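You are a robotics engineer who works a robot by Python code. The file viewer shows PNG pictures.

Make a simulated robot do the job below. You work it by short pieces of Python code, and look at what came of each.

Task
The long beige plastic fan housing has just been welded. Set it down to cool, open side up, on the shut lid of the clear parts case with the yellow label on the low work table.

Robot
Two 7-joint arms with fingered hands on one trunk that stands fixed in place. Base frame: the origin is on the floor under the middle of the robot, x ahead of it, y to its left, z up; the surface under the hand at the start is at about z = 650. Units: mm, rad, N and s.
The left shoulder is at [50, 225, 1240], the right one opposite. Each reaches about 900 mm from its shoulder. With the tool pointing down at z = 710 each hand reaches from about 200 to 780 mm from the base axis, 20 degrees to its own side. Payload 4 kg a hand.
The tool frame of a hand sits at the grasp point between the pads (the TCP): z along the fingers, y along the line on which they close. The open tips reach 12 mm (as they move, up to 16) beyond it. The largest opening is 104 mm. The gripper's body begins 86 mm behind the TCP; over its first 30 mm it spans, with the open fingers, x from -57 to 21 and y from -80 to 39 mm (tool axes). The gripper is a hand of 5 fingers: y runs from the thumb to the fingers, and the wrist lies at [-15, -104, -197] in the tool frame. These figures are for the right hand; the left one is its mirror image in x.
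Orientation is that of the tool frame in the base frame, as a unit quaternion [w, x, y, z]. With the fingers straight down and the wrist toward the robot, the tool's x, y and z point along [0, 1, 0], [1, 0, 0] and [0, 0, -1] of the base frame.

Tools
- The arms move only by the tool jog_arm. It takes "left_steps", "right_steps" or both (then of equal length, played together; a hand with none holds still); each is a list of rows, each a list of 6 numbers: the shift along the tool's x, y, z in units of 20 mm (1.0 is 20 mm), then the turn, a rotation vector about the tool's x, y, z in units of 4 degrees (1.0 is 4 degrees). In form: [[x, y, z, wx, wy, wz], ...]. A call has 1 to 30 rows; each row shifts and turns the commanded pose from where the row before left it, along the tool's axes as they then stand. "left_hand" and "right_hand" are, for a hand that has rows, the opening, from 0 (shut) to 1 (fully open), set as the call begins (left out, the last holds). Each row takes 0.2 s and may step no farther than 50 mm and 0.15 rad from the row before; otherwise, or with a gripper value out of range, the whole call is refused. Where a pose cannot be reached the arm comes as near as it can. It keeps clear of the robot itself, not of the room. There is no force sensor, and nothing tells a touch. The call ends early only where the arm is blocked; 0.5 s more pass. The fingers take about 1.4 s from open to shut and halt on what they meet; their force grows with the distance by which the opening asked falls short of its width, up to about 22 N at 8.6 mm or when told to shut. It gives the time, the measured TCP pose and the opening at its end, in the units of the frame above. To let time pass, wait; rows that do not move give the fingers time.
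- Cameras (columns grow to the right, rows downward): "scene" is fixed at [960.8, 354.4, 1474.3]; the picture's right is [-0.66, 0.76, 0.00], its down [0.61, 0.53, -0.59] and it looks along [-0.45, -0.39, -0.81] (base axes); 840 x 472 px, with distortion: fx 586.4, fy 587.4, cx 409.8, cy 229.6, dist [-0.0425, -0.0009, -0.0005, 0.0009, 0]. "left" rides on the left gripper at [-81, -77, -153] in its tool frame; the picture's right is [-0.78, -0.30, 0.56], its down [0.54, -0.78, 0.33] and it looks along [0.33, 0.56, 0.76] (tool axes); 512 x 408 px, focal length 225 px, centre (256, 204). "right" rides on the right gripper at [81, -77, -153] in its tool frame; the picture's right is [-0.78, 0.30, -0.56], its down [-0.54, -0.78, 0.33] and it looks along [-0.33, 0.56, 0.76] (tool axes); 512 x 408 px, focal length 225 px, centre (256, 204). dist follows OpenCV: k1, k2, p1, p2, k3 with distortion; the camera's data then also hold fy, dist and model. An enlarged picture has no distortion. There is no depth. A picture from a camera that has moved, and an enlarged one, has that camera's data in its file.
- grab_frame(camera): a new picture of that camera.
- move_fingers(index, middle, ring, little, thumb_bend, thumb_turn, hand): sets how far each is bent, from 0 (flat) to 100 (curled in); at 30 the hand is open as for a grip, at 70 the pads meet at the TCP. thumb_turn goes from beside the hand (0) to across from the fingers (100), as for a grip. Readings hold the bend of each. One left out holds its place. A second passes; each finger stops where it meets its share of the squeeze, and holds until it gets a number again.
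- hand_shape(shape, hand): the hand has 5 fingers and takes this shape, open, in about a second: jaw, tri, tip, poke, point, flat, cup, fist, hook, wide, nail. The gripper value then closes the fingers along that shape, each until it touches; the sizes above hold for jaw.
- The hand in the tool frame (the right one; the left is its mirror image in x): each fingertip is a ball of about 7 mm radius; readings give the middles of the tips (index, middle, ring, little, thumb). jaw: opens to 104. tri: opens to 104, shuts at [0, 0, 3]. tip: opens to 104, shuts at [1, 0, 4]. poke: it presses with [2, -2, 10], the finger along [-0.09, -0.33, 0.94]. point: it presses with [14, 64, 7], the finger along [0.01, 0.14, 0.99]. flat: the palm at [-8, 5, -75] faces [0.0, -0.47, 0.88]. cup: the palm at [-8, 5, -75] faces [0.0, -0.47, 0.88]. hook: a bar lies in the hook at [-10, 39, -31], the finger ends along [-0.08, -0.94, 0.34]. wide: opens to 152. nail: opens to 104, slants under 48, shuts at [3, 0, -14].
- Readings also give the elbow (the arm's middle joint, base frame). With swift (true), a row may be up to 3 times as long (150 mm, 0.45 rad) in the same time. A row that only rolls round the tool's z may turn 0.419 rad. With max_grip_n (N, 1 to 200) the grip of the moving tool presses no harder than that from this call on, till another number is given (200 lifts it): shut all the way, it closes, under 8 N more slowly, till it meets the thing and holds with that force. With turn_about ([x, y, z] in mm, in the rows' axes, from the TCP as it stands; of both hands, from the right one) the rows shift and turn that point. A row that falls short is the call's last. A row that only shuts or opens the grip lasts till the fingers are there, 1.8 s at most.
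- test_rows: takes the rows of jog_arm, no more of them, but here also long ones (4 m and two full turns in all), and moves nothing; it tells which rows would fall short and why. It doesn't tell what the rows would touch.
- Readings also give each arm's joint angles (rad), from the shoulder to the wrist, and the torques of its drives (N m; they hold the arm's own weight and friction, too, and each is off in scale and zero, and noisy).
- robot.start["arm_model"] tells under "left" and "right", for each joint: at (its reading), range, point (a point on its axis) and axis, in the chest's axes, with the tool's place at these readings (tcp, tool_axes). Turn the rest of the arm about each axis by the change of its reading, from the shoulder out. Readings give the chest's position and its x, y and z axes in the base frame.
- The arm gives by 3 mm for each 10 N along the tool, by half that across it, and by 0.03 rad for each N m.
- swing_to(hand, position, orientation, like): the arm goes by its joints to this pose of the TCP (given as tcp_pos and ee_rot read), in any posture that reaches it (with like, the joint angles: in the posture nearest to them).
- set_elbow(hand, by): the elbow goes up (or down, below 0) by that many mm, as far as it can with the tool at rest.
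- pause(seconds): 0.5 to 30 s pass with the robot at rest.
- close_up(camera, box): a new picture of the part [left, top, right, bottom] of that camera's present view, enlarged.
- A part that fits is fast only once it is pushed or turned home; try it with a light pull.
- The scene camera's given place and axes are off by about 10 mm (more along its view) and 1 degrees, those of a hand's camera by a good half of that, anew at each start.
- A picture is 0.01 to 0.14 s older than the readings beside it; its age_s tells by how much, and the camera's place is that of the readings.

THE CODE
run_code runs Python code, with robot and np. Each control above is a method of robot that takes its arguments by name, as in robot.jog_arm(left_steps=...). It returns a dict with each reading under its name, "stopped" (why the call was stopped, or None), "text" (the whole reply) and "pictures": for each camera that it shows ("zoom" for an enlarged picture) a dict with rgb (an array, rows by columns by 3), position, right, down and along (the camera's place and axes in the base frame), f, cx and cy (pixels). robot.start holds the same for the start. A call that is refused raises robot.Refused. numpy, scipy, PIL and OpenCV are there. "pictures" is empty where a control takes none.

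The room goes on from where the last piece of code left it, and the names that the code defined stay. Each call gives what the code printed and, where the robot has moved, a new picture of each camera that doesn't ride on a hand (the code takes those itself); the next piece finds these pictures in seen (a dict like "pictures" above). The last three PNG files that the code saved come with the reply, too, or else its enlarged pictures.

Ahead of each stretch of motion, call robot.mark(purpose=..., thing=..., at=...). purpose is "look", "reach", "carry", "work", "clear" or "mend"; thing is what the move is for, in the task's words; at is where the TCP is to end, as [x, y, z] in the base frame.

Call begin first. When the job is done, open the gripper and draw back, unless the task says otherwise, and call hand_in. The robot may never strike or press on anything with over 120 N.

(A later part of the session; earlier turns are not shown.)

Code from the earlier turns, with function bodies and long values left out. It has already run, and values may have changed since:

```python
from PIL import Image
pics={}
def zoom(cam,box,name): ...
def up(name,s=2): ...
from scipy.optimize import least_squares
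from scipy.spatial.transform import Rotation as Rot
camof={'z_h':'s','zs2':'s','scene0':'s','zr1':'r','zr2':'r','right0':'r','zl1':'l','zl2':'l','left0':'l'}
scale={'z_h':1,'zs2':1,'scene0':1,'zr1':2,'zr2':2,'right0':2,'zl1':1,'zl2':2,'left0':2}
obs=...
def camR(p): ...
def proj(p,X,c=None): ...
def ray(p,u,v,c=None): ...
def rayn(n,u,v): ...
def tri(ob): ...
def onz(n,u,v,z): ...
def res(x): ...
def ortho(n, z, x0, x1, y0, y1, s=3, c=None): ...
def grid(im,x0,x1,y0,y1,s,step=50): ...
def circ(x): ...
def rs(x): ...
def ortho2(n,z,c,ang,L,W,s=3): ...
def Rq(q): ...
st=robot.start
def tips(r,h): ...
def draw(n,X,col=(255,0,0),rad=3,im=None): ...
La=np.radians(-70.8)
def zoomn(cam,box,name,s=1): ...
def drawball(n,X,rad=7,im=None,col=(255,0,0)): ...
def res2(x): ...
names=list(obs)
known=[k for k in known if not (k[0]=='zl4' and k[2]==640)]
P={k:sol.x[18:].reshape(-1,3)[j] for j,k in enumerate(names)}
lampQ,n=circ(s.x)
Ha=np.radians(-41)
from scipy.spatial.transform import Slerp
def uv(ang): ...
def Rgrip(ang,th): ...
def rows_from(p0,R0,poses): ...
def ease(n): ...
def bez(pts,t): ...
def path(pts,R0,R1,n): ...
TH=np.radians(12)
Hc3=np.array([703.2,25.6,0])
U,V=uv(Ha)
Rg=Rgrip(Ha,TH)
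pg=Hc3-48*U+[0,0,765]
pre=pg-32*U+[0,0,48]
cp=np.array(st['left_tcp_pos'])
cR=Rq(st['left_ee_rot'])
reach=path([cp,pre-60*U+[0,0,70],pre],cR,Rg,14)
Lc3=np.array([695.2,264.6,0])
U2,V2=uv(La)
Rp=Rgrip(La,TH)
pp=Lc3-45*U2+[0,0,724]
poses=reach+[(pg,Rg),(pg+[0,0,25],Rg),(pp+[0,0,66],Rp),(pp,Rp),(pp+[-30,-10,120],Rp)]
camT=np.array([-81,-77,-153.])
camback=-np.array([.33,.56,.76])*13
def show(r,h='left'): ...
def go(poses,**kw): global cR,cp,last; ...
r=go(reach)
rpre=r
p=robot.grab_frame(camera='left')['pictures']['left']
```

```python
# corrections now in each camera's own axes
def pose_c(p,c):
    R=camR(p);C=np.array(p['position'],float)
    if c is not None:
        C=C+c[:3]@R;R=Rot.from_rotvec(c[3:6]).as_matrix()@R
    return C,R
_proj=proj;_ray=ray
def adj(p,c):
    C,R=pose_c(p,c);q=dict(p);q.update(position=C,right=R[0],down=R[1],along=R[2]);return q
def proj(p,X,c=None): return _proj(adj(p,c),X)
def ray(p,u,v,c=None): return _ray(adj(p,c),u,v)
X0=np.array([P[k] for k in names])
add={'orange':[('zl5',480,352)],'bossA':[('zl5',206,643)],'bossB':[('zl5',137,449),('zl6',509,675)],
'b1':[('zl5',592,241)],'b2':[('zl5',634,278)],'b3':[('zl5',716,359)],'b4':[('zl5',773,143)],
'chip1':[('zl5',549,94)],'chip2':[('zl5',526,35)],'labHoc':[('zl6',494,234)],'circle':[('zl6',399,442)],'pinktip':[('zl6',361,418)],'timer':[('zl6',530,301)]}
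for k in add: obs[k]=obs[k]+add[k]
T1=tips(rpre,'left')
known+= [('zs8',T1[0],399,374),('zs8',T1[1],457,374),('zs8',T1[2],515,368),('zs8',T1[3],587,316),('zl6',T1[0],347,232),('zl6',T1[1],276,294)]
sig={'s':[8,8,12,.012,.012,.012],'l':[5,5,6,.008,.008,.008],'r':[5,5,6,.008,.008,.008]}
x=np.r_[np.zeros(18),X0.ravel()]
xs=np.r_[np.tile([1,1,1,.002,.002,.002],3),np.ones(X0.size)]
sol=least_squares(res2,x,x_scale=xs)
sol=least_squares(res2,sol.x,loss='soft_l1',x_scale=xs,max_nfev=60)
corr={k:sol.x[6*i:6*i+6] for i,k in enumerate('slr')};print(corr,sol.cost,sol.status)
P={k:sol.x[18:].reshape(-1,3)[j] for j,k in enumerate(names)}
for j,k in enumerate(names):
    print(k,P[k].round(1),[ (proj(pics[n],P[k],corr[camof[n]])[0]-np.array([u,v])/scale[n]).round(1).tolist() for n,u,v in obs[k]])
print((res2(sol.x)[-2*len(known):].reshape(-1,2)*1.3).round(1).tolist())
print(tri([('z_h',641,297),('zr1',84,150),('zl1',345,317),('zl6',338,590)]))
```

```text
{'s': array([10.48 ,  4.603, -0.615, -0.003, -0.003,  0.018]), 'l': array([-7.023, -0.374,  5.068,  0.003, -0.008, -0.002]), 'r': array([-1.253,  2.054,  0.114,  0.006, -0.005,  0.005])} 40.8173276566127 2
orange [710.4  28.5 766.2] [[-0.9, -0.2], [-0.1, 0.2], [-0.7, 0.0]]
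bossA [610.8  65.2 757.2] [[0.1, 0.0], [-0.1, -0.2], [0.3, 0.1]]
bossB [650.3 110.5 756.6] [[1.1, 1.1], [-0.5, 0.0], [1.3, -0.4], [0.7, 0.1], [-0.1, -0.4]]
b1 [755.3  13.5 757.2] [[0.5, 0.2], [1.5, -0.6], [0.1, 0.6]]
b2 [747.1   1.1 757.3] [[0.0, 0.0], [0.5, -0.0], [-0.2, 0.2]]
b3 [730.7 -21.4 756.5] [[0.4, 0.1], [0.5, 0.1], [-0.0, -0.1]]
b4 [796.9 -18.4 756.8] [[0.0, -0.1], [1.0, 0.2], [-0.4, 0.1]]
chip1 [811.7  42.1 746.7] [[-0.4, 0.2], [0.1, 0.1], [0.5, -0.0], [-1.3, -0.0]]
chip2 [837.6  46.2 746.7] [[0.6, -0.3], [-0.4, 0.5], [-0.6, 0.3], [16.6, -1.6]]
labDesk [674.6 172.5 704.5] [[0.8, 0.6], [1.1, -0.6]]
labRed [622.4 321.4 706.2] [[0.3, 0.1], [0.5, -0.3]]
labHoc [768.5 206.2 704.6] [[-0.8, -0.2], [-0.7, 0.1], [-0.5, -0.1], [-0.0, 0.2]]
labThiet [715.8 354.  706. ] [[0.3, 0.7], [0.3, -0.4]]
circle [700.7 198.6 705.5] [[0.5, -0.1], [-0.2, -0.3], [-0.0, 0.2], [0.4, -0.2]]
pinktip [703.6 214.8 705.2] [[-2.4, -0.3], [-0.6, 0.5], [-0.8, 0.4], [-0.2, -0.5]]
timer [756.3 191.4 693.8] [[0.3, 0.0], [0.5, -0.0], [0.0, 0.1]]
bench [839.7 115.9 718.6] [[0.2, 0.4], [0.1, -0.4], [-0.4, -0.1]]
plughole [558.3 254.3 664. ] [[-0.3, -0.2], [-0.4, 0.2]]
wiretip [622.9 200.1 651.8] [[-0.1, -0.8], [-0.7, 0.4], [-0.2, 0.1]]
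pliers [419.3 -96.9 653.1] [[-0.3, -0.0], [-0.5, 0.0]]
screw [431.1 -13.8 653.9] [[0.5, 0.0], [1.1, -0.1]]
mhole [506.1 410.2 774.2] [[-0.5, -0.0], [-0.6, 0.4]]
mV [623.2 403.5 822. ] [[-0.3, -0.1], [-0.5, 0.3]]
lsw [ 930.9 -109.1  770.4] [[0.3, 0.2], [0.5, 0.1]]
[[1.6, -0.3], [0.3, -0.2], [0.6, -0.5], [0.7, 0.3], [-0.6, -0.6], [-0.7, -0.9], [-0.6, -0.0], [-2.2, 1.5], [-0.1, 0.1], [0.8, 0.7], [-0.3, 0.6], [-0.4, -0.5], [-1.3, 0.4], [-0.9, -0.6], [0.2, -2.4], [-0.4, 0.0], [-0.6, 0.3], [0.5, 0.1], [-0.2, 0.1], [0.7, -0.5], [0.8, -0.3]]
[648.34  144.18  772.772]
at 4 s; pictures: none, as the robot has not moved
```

```python
obs['chip2'][-1]=('zl5',562,30)
def refit():
    global sol,corr,P,names
    names=list(obs)
    X0=np.array([P[k] if k in P else tri(obs[k]) for k in names])
    xs=np.r_[np.tile([1,1,1,.002,.002,.002],3),np.ones(X0.size)]
    sol=least_squares(res2,np.r_[corr['s'],corr['l'],corr['r'],X0.ravel()],x_scale=xs)
    sol=least_squares(res2,sol.x,loss='soft_l1',x_scale=xs,max_nfev=60)
    corr={k:sol.x[6*i:6*i+6] for i,k in enumerate('slr')};print(corr,sol.cost)
    P={k:sol.x[18:].reshape(-1,3)[j] for j,k in enumerate(names)}
refit()
for k in ['bossA','bossB','b4','chip1','labDesk','labRed','labHoc','labThiet','bench','screw']:print(k,P[k].round(1))
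Image.fromarray(np.vstack([ortho2(n,772.5,Hc3,Ha,150,70,3) for n in('z_h','left1','zr1')])).save('a.png')
Image.fromarray(np.vstack([ortho2(n,745,Hc3+60*V-20*U,Ha,80,60,4) for n in('z_h','zl5')])).save('b.png')
```

```text
{'s': array([10.528,  4.18 , -0.582, -0.003, -0.003,  0.018]), 'l': array([-7.092, -0.187,  5.27 ,  0.001, -0.008, -0.002]), 'r': array([-1.449,  2.072, -0.058,  0.006, -0.006,  0.004])} 23.956107802370354
bossA [610.9  65.2 757.4]
bossB [650.5 110.5 756.8]
b4 [796.9 -18.4 757. ]
chip1 [811.7  42.  747. ]
labDesk [674.8 172.5 704.8]
labRed [622.7 321.3 706.4]
labHoc [768.7 206.1 704.9]
labThiet [716.  353.9 706.3]
bench [839.9 115.8 719. ]
screw [431.3 -13.7 653.9]
at 4 s; pictures: a.png, b.png
```

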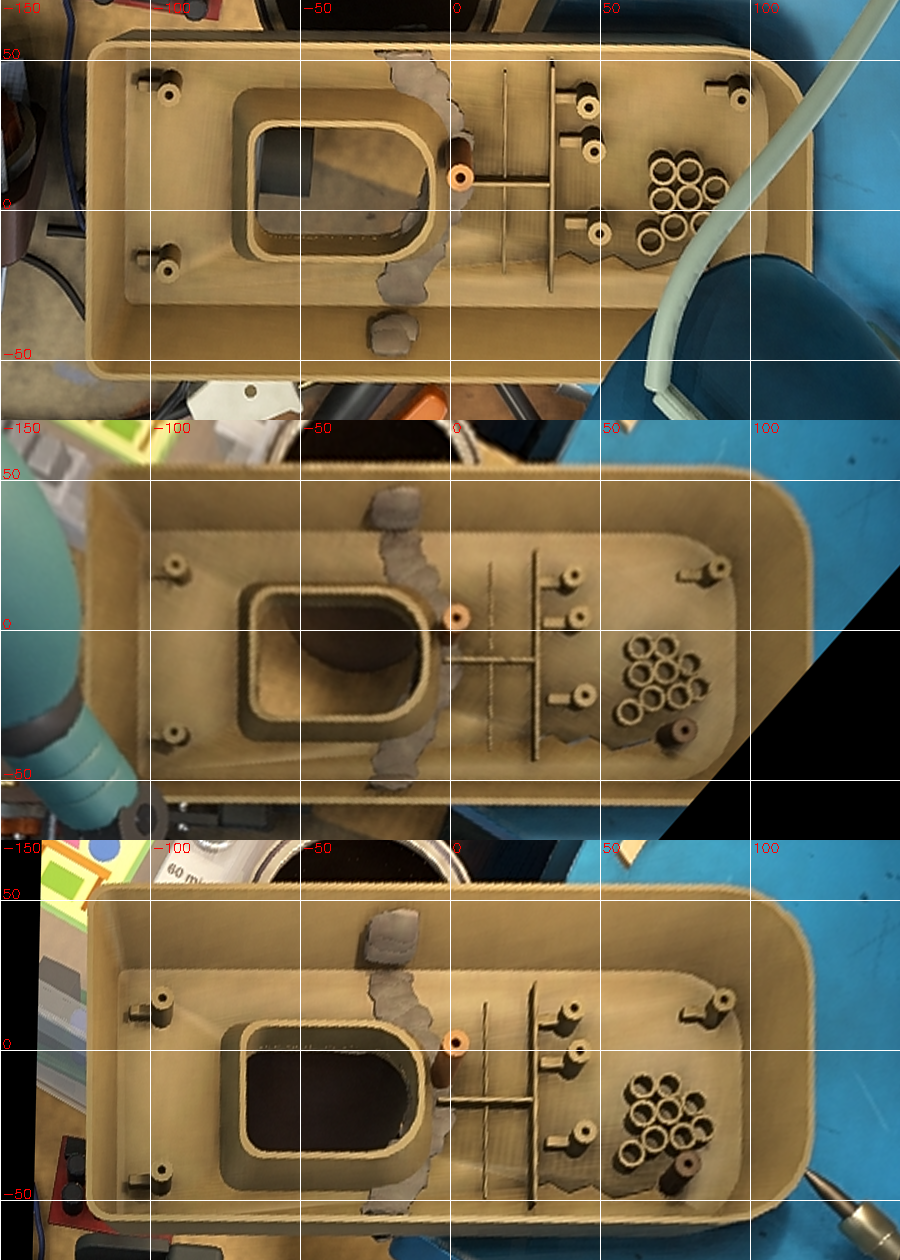

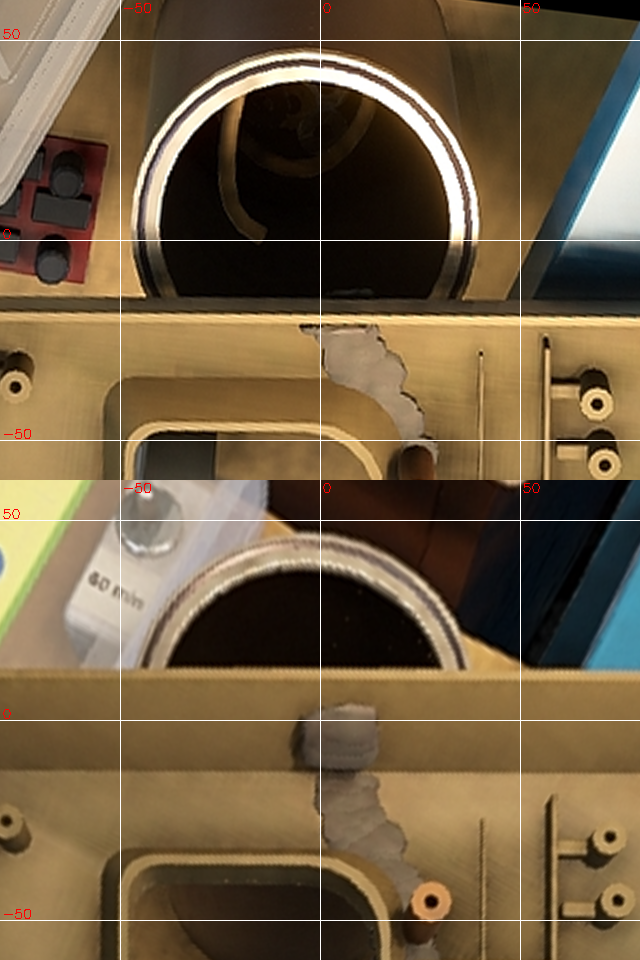

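```python
Ha=np.radians(-41.2);U,V=uv(Ha);Hc3=np.array([703.2,25.6,0])-1.0*V
Rg=Rgrip(Ha,TH);pg=Hc3-47*U+[0,0,761]+np.array([1.0,0,0.5])
robot.mark(purpose='reach',thing='long beige plastic fan housing',at=[float(a) for a in pg])
r=go(path([cp,pg+[0,0,22]-4*U,pg],cR,Rg,6),left_hand=0.9)
p=robot.grab_frame(camera='left')['pictures']['left'];pics['left2']=p;camof['left2']='l';scale['left2']=2;up('left2')
zoomn('scene',[240,210,470,380],'zs9',1)
```

```text
stopped None clock 5.9
tcp_pos [667.6, 55.5, 761.8]
ee_rot [0.097, 0.348, 0.932, -0.037]
opening 138.7
bend [22.0, 22.0, 19.0, 10.0, 0.0, 100.0]
fingertips [[-6.4, 72.8, -7.3], [10.4, 74.3, -5.8], [27.8, 75.8, -11.2], [42.7, 70.8, -30.0], [-0.6, -74.4, -6.7]]
joint angles [0.71, -0.021, -0.798, 0.965, -0.182, -1.326, 1.669]
joint torques [18.23, -3.67, 2.92, 6.12, -0.75, 0.28, -0.02]
elbow [287.9, 204.2, 985.3]
tips base [[718.9, 107.4, 770.2], [707.7, 119.1, 765.2], [695.0, 132.1, 766.9], [677.8, 140.4, 782.2], [618.2, -0.2, 768.6]]
err [-0.6 -0.3  0.3] [-0.01  0.12  0.24]
zs9 {'f': 1628.5, 'cx': 573.7, 'cy': 54.3} (475, 840, 3)
at 6 s; pictures: scene, left2.png, zs9.png
```

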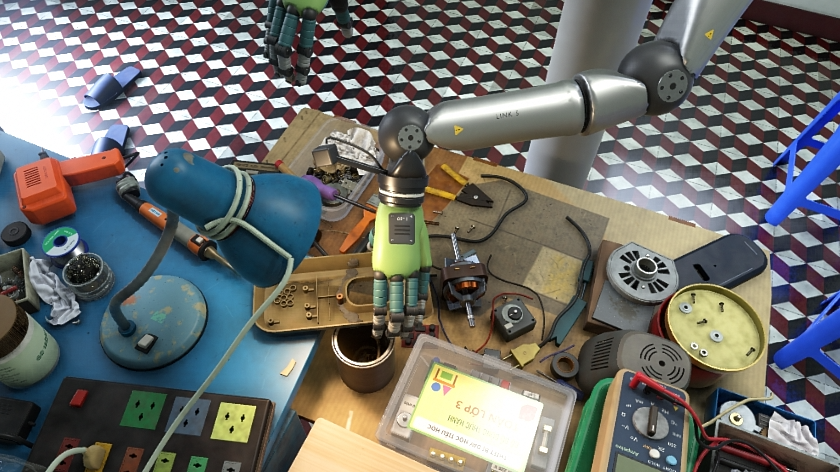

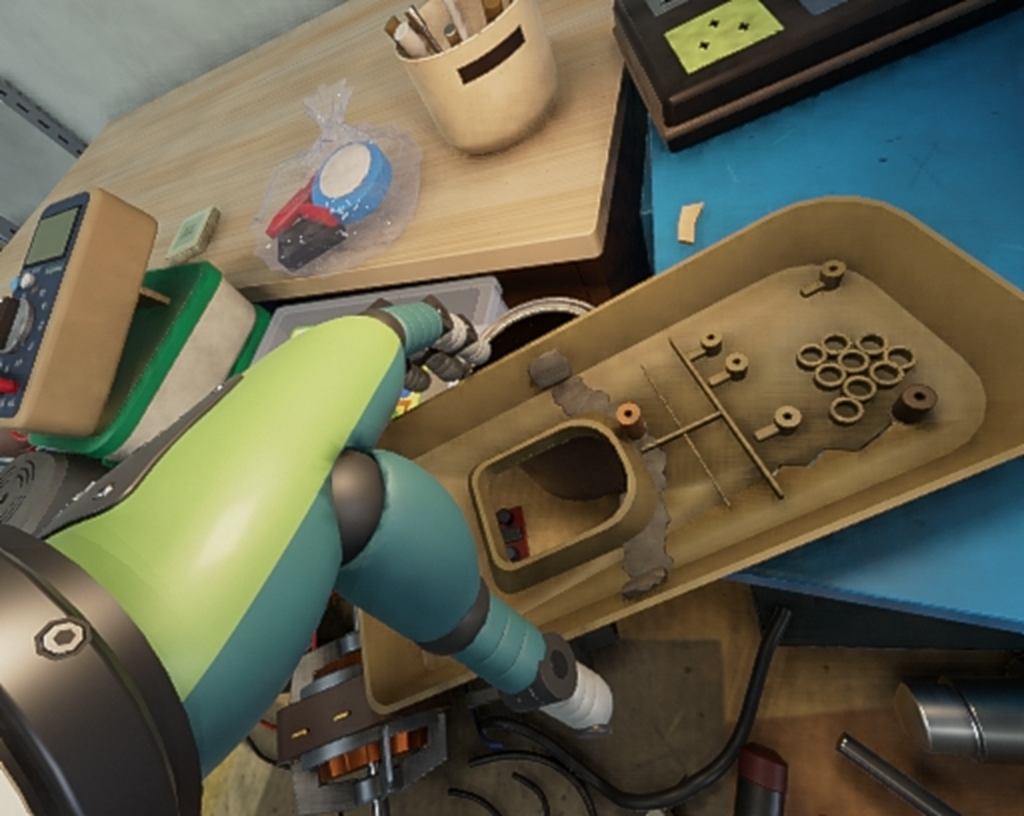

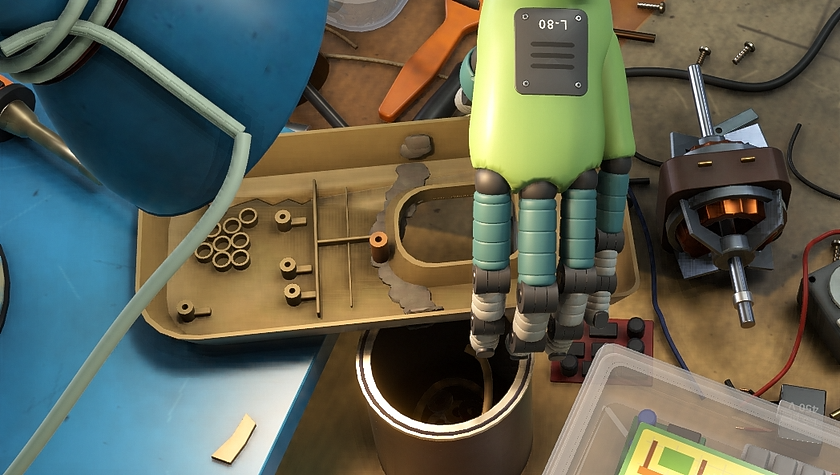

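```python
r=go([(cp,cR)],left_hand=0.0,max_grip_n=18)
rgrip=r
p=robot.grab_frame(camera='left')['pictures']['left'];pics['left3']=p;camof['left3']='l';scale['left3']=2;up('left3')
zoomn('scene',[240,210,470,380],'zs10',1)
```

```text
stopped None clock 7.4
tcp_pos [667.5, 55.8, 761.9]
ee_rot [0.096, 0.348, 0.932, -0.036]
opening 112.6
bend [29.0, 33.0, 31.0, 30.0, 0.0, 97.0]
fingertips [[-7.7, 61.1, 1.7], [11.7, 54.0, 4.1], [26.9, 57.2, 0.2], [43.3, 57.3, -19.8], [-0.7, -69.1, -4.2]]
joint angles [0.709, -0.021, -0.798, 0.967, -0.183, -1.326, 1.67]
joint torques [18.19, -4.27, 2.74, 5.35, -0.58, 0.39, 0.0]
elbow [287.9, 204.2, 985.3]
tips base [[713.5, 96.8, 761.8], [694.9, 103.5, 755.5], [685.1, 116.2, 756.2], [670.0, 129.5, 772.4], [622.1, 3.7, 766.2]]
err [-0.7 -0.   0.4] [0.14 0.19 0.25]
zs10 {'f': 1628.5, 'cx': 573.7, 'cy': 54.3} (475, 840, 3)
at 7 s; pictures: scene, left3.png, zs10.png
```

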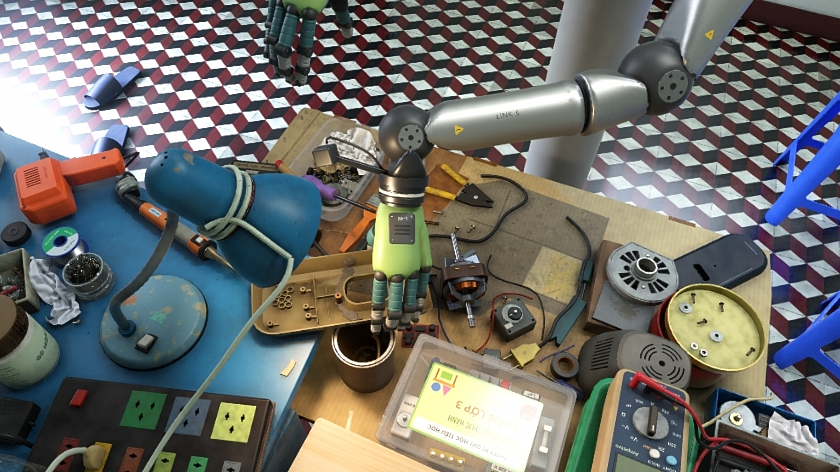

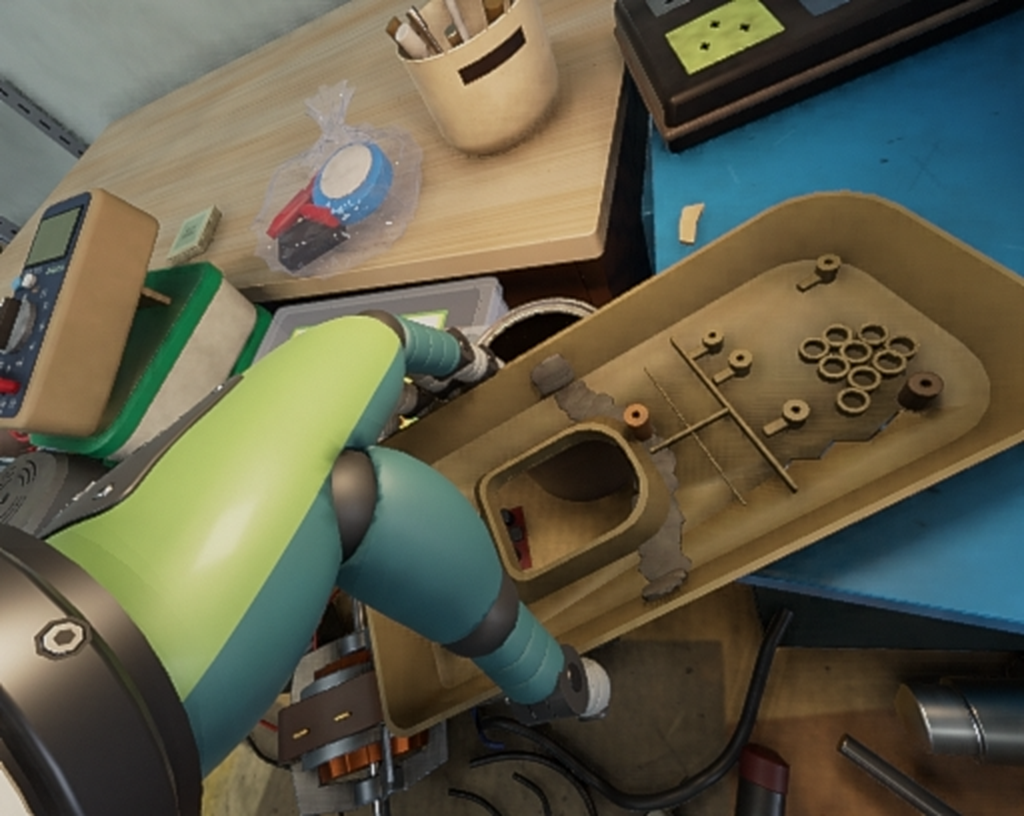

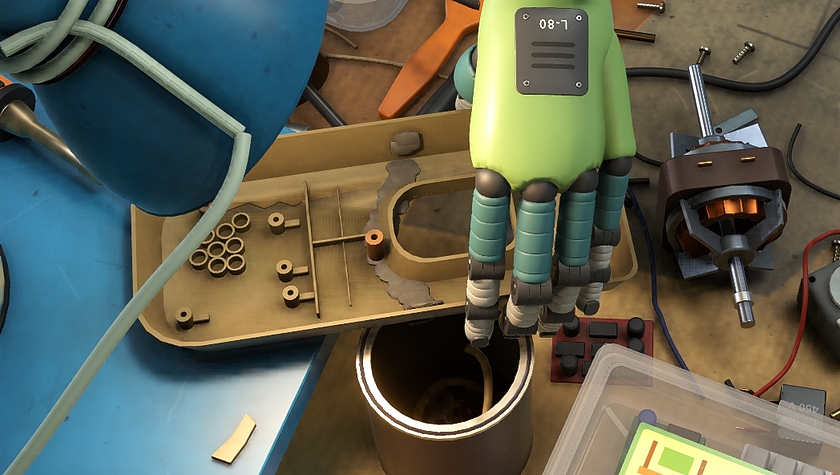

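```python
RH0=np.column_stack([U,V,[0,0,1.]]);OH0=Hc3+[0,0,745.]
Mdl={k:RH0.T@(P[k]-OH0) for k in ['orange','bossA','bossB','b1','b2','b3','b4']}
def fitH(ob,O0,R0):
    def f(x):
        R=Rot.from_rotvec(x[3:]).as_matrix()@R0;o=[]
        for k,n,u,v in ob:
            o+=list(proj(pics[n],O0+x[:3]+R@Mdl[k],corr[camof[n]])[0]-np.array([u,v])/scale[n])
        return np.array(o)
    s=least_squares(f,np.zeros(6),x_scale=[1,1,1,.01,.01,.01])
    R=Rot.from_rotvec(s.x[3:]).as_matrix()@R0;O=O0+s.x[:3]
    print('O',O.round(1),'yaw,pitch,roll',Rot.from_matrix(R).as_euler('ZYX',degrees=True).round(2),'rms',np.sqrt(np.mean(s.fun**2)).round(2))
    return O,R
print('before');fitH([('orange','left2',629,412),('b1','left2',711,341),('b2','left2',737,362),('b3','left2',788,416),('b4','left2',833,269),
 ('orange','zs9',379,239),('b1','zs9',293,290),('b2','zs9',288,264),('b3','zs9',283,217),('b4','zs9',185,308)],OH0,RH0)
print('gripped');O1,R1=fitH([('orange','left3',637,414),('b1','left3',713,338),('b2','left3',741,359),('b3','left3',796,410),('b4','left3',828,263),
 ('orange','zs10',375,236),('b1','zs10',290,292),('b2','zs10',284,266),('b3','zs10',277,219),('b4','zs10',184,314)],OH0,RH0)
robot.mark(purpose='carry',thing='long beige plastic fan housing',at=[680.,307.,722.])
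r=go(path([cp,cp+[0,0,16],cp+[0,0,22]-8*U],cR,cR,4))
p=robot.grab_frame(camera='left')['pictures']['left'];pics['left4']=p;camof['left4']='l';scale['left4']=2;up('left4')
zoomn('scene',[240,210,470,380],'zs11',1)
```

```text
before
O [702.6  24.2 744.3] yaw,pitch,roll [-41.18  -0.16  -0.85] rms 0.6
gripped
O [703.2  21.3 744.4] yaw,pitch,roll [-38.04  -0.13  -0.63] rms 0.65
stopped None clock 8.7
tcp_pos [661.4, 61.0, 781.9]
ee_rot [0.096, 0.348, 0.932, -0.036]
opening 104.9
bend [29.0, 34.0, 36.0, 30.0, 36.0, 96.0]
fingertips [[-6.3, 62.1, 0.9], [12.1, 53.9, 4.4], [28.4, 52.6, 0.7], [43.3, 57.3, -19.8], [-2.5, -62.2, 0.7]]
joint angles [0.705, 0.021, -0.81, 1.077, -0.15, -1.403, 1.651]
joint torques [19.46, -3.93, 3.25, 5.77, -0.87, 0.4, 0.06]
elbow [286.9, 217.0, 983.1]
tips base [[706.9, 103.7, 782.3], [688.5, 108.9, 775.1], [675.0, 118.9, 775.4], [663.9, 134.7, 792.4], [622.6, 12.3, 781.7]]
err [-0.8 -0.1 -1.6] [0.14 0.19 0.25]
zs11 {'f': 1628.5, 'cx': 573.7, 'cy': 54.3} (475, 840, 3)
at 9 s; pictures: scene, left4.png, zs11.png
```

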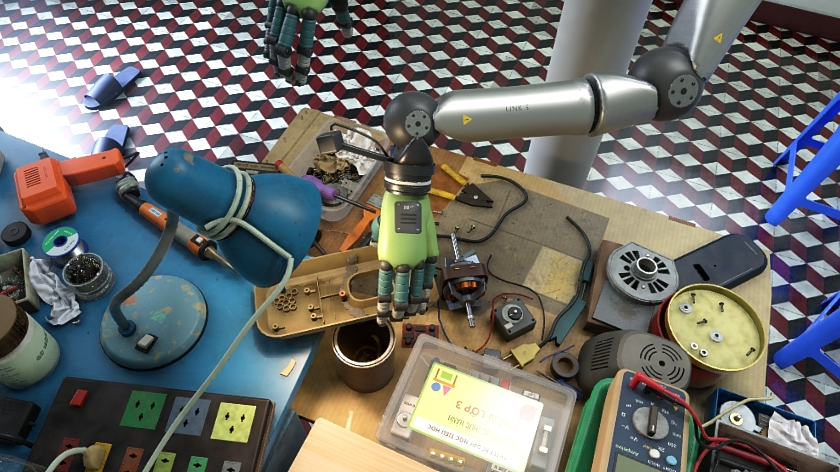

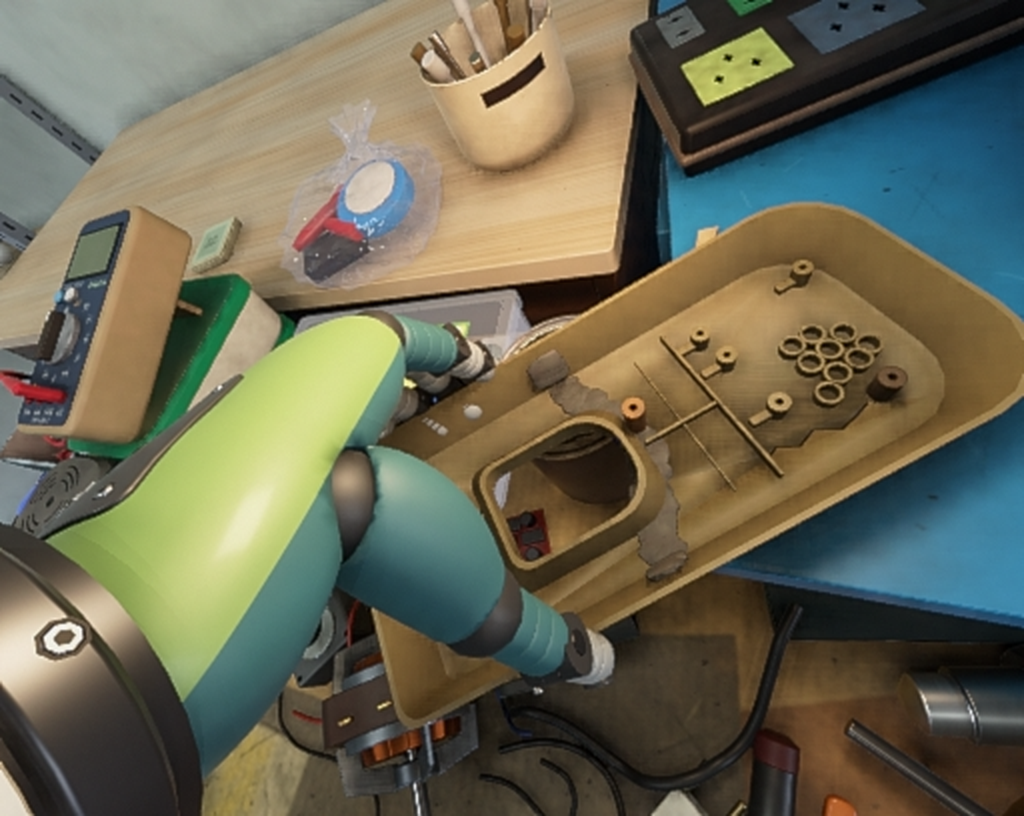

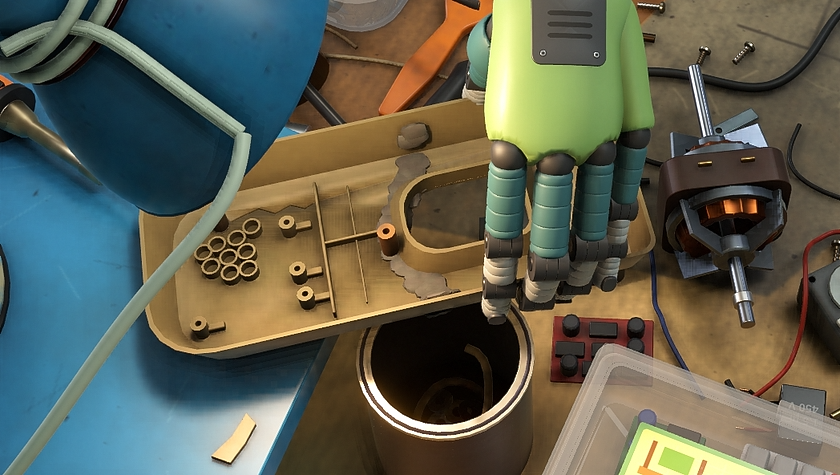

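```python
rl=last
O2,R2=fitH([('orange','left4',633,407),('b1','left4',700,335),('b2','left4',727,354),('b3','left4',780,400),('b4','left4',802,268),
 ('orange','zs11',387,231),('b1','zs11',306,294),('b2','zs11',297,269),('b3','zs11',287,222),('b4','zs11',198,325)],OH0,RH0)
for q in [(113,0,0),(-113,0,0),(100,45,0),(100,-45,0)]:print(q,(O2+R2@np.array(q)).round(1))
print((R2.T@(tips(rl,'left')-O2).T).T.round(1))
print((R1.T@(tips(rgrip,'left')-O1).T).T.round(1))
zoomn('right',[60,70,240,200],'zr5',2);up('zr5')
zoomn('left',[170,140,350,370],'zl7',2);up('zl7')
```

```text
O [702.1  31.8 759.9] yaw,pitch,roll [-35.13   3.47   0.43] rms 0.61
(113, 0, 0) [794.4 -33.1 753.1]
(-113, 0, 0) [609.9  96.7 766.8]
(100, 45, 0) [809.7  11.2 754.2]
(100, -45, 0) [757.8 -62.4 753.5]
[[-38.8  61.7  19.6]
 [-56.3  55.2  11.4]
 [-73.1  55.6  10.7]
 [-92.3  62.3  26.5]
 [-55.  -61.6  19. ]]
[[-38.4  65.6  18.2]
 [-57.2  59.5  11.9]
 [-72.7  63.5  12.7]
 [-92.8  64.4  29. ]
 [-53.  -64.1  21.2]]
zr5 {'f': 640.5, 'cx': 557.5, 'cy': 400.3} (408, 512, 3)
zl7 {'f': 399.5, 'cx': 248.9, 'cy': 113.5} (408, 512, 3)
at 9 s; pictures: zr5.png, zl7.png
```

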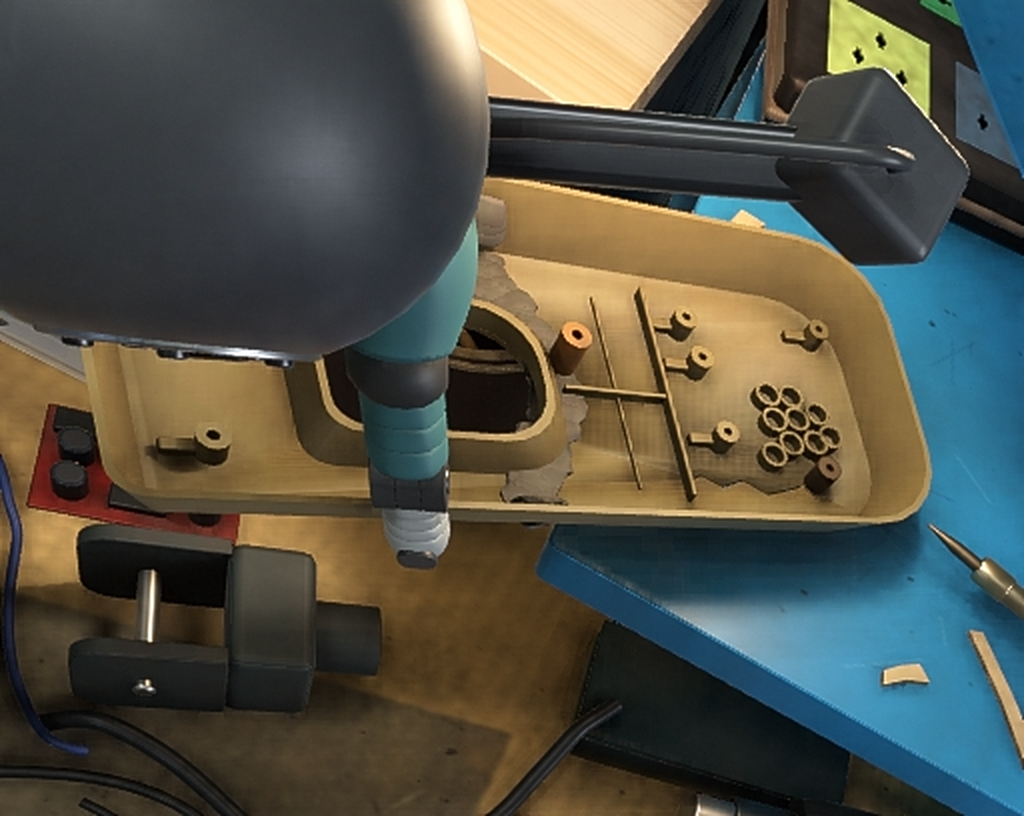

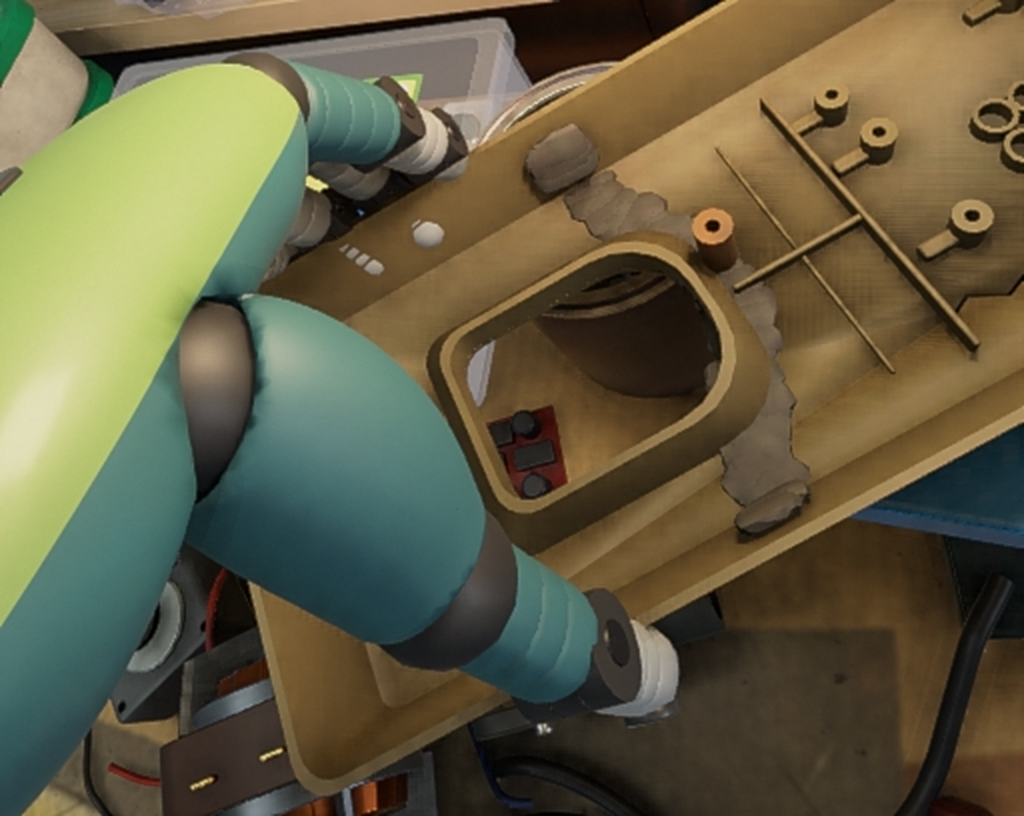

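```python
Lc3=np.mean([P[k] for k in['labDesk','labRed','labHoc','labThiet']],0)
d=(P['labDesk']-P['labRed'])+(P['labHoc']-P['labThiet']);La=np.arctan2(d[1],d[0]);U2,V2=uv(La);print(Lc3,np.degrees(La))
def lid(X): X=np.atleast_2d(X)-Lc3*[1,1,0]; return np.stack([X@U2,X@V2,X[:,2]],1).round(1)
zoomn('left',[0,90,170,250],'zl8',2);up('zl8')
zoomn('scene',[520,330,720,472],'zs12',1)
Rt=Rq(rl['left_ee_rot']);pt=np.array(rl['left_tcp_pos'])
for (u,v,y) in [(654,125,20),(646,50,-10),(638,180,50),(636,0,-30)]:
    C,dd=rayn('zs11',u,v);Ct=Rt.T@(C-pt);dt=Rt.T@dd;print((Ct+dt*(y-Ct[1])/dt[1]).round(0))
print('can',lid(Hc3+1*V-23.5*U+63.5*V+[0,0,745]))
Image.fromarray(np.vstack([ortho2(n,705.5,Lc3,La,170,100,2.6) for n in('zs2','zl2')])).save('a.png')
```

```text
[695.546 263.455 705.576] -70.53198490650435
zl8 {'f': 574.2, 'cx': 652.8, 'cy': 290.7} (408, 512, 3)
zs12 {'f': 1899.5, 'cx': -271.0, 'cy': -325.5} (475, 840, 3)
[ 55.  20. -94.]
[  52.  -10. -110.]
[ 43.  50. -94.]
[  48.  -30. -121.]
can [[175.2 -28.2 745. ]]
at 9 s; pictures: zl8.png, zs12.png, a.png
```

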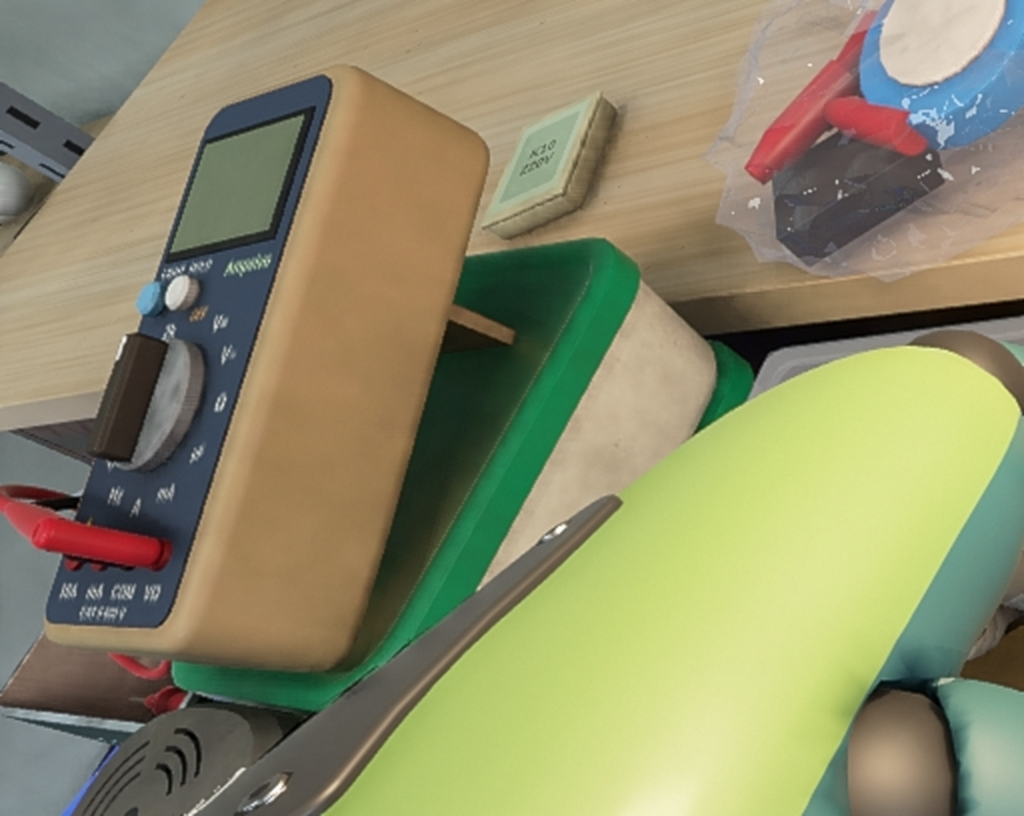

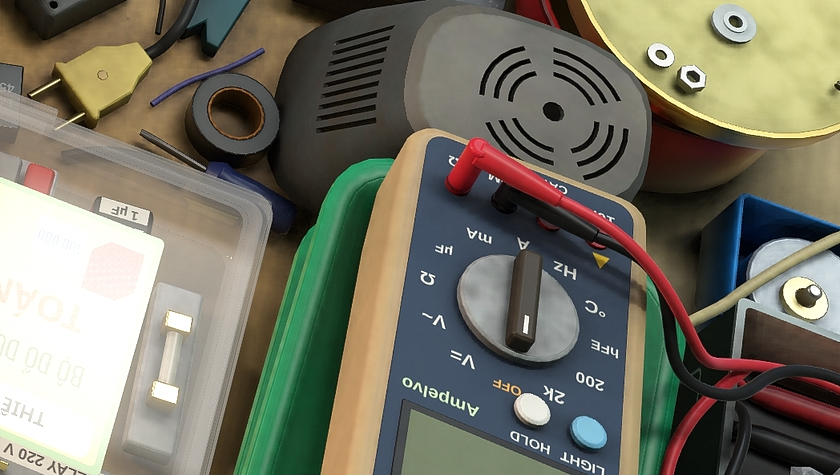

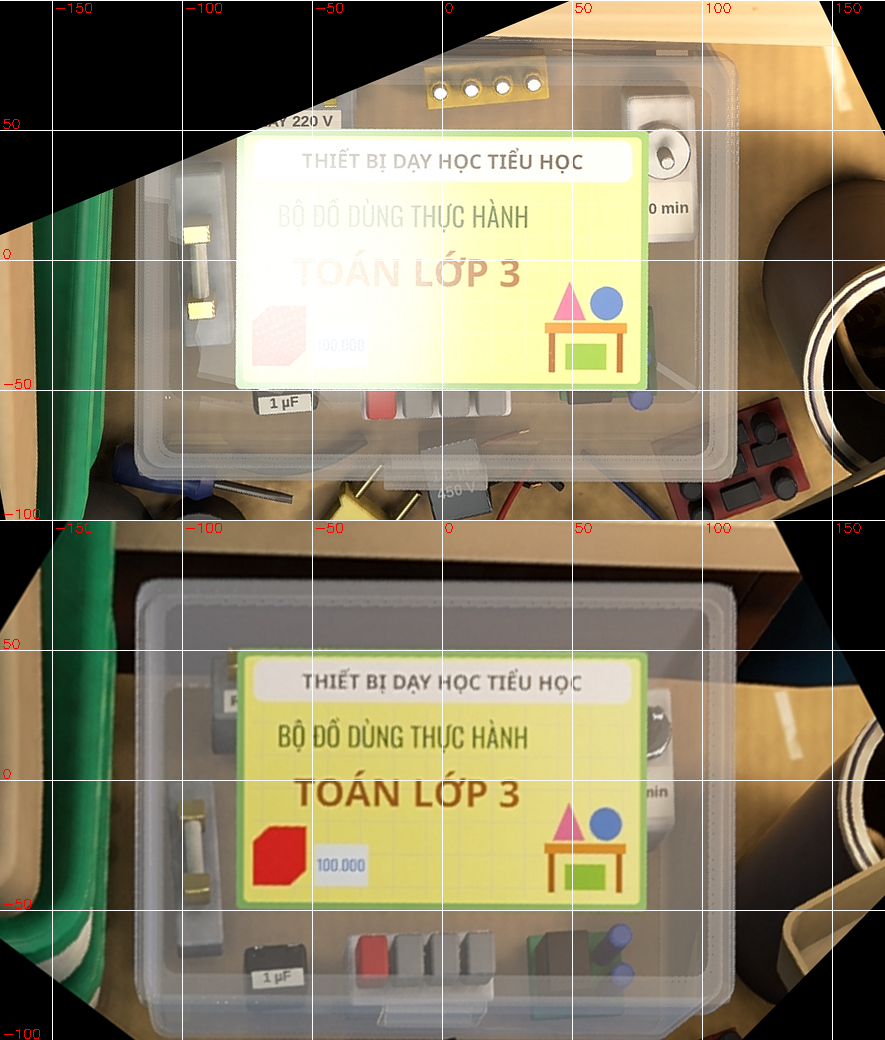

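```python
def edge(nA,a,b,nB,pts):
    C,d1=rayn(nA,*a);_,d2=rayn(nA,*b);n=np.cross(d1,d2);o=[]
    for q in pts:
        C2,d=rayn(nB,*q);o.append(C2+d*((C-C2)@n)/(d@n))
    return lid(np.array(o)).tolist()
print('upper rim',edge('zs12',(319,222),(246,470),'zl8',[(632,295),(560,440),(485,578)]))
print('lower rim',edge('zs12',(299,250),(232,470),'left2',[(268,322),(260,343),(252,362)]))
print('meter side',edge('zs12',(394,165),(335,470),'zl8',[(345,90),(270,360),(195,620)]))
print('meter back',edge('zs12',(380,190),(323,470),'zl8',[(485,170),(425,400),(355,640)]))
print('bench edge',lid(P['bench']),lid(onz('zl2',200,275,719)),lid(onz('zl2',500,45,719)))
```

```text
upper rim [[-121.7, 64.9, 755.2], [-125.1, 8.0, 753.1], [-127.8, -42.1, 753.2]]
lower rim [[-124.1, 64.2, 701.9], [-125.8, 42.6, 699.4], [-127.1, 23.1, 697.9]]
meter side [[-135.0, 70.1, 843.4], [-138.2, -9.4, 823.4], [-140.9, -80.0, 806.2]]
meter back [[-139.4, 79.4, 803.2], [-142.6, 4.0, 784.7], [-145.4, -69.7, 768.8]]
bench edge [[187.3  86.9 719. ]] [[-29.  100.9 719. ]] [[ 99.6  87.5 719. ]]
at 9 s; pictures: none, as the robot has not moved
```

```python
# grasp transform against the commanded pose
G_p=R2.T@(cp-O2);G_R=R2.T@cR
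def tcp_of(O,R): return O+R@G_p,R@G_R
yawT=La-np.radians(2)
RT=Rot.from_euler('ZYX',[yawT,np.radians(1.0),0]).as_matrix()
OT=Lc3*[1,1,0]+3.5*U2-5*V2+[0,0,705.5]
OHov=OT+[0,0,60]
hp=path([O2,O2+[-22,25,28],OHov+[-5,-45,22],OHov],R2,RT,15)
carry=[tcp_of(O,R) for O,R in hp]
cor=np.array([[-121,56,27],[-121,-56,27],[-114,49,0],[-114,-49,0],[113,30,0],[113,-30,0],[95,-49,0],[95,49,0]])
for (O,R),(p,Rr) in zip(hp,carry):
    c=lid(O+cor@R.T)
    print(p.round(0),'minu',c[:,0].min(),'minz',c[:,2].min(),'lamp',np.linalg.norm(lampQ-(p+Rr@(camT+camback*1.5)),axis=1).min().round(0))
pf,Rf=tcp_of(OT,RT);print(pf)
t=robot.test_rows(left_steps=rows_from(cp,cR,carry+[(pf,Rf)]));print(t['text'])
```

```text
[662.  62. 784.] minu 89.9 minz 753.8 lamp 62.0
[660.  66. 787.] minu 85.9 minz 756.5 lamp 65.0
[658.  74. 791.] minu 78.0 minz 760.6 lamp 69.0
[657.  87. 795.] minu 65.4 minz 765.3 lamp 75.0
[656. 107. 799.] minu 47.5 minz 769.9 lamp 84.0
[656. 133. 802.] minu 24.7 minz 773.7 lamp 97.0
[657. 163. 804.] minu -1.5 minz 776.3 lamp 115.0
[660. 195. 804.] minu -28.7 minz 777.2 lamp 138.0
[663. 226. 802.] minu -54.3 minz 776.6 lamp 162.0
[667. 253. 800.] minu -76.1 minz 774.6 lamp 186.0
[670. 275. 796.] minu -92.7 minz 771.8 lamp 206.0
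[673. 290. 793.] minu -104.0 minz 768.7 lamp 221.0
[676. 300. 790.] minu -111.5 minz 766.0 lamp 231.0
[677. 305. 788.] minu -117.1 minz 764.2 lamp 237.0
[678. 307. 787.] minu -118.9 minz 763.5 lamp 239.0
[677.879 306.969 726.93 ]
every row is in reach
left fingertips at the last pose, as now bent (base frame): [[739.0, 313.0, 727.0], [728.0, 327.0, 720.0], [724.0, 344.0, 720.0], [724.0, 363.0, 734.0], [617.0, 292.0, 728.0]]
at 9 s; pictures: scene
```

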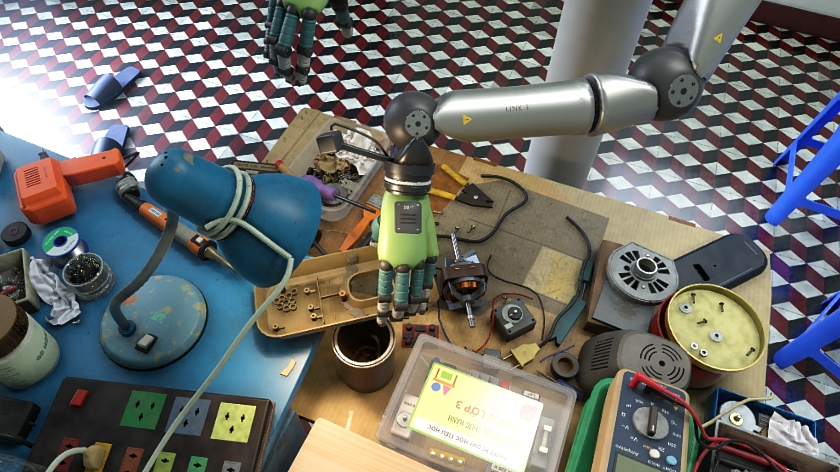

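```python
hp=path([O2,O2+[-20,20,38],OHov+[-5,-45,22],OHov],R2,RT,14)
carry=[tcp_of(O,R) for O,R in hp]
robot.mark(purpose='carry',thing='long beige plastic fan housing',at=[float(a) for a in pf])
r=go(carry);rh=r
p=robot.grab_frame(camera='left')['pictures']['left'];pics['left5']=p;camof['left5']='l';scale['left5']=2;up('left5')
zoomn('scene',[330,290,650,472],'zs13',1)
zoomn('right',[0,0,180,143],'zr6',2);up('zr6')
```

```text
stopped None clock 12.0
tcp_pos [676.4, 306.7, 785.8]
ee_rot [0.099, 0.626, 0.769, -0.081]
opening 107.0
bend [33.0, 36.0, 37.0, 33.0, 19.0, 96.0]
fingertips [[-7.1, 56.3, 1.5], [10.6, 50.8, 4.0], [27.1, 49.9, 1.4], [43.5, 54.7, -17.2], [-2.0, -65.0, -1.4]]
joint angles [0.66, 0.62, -0.702, 1.169, 0.721, -0.799, 0.606]
joint torques [17.87, 5.11, 6.44, 5.11, -0.14, 0.99, 0.13]
elbow [240.8, 418.7, 1018.9]
tips base [[733.0, 311.0, 786.1], [724.3, 326.0, 779.2], [720.0, 342.1, 777.5], [720.5, 363.3, 791.4], [613.1, 292.0, 787.7]]
err [-1.5 -0.3 -1.1] [-0.16 -0.17  0.29]
zs13 {'f': 1501.2, 'cx': 211.3, 'cy': -154.6} (475, 840, 3)
zr6 {'f': 640.5, 'cx': 728.2, 'cy': 580.3} (408, 512, 3)
at 12 s; pictures: scene, left5.png, zs13.png, zr6.png
```

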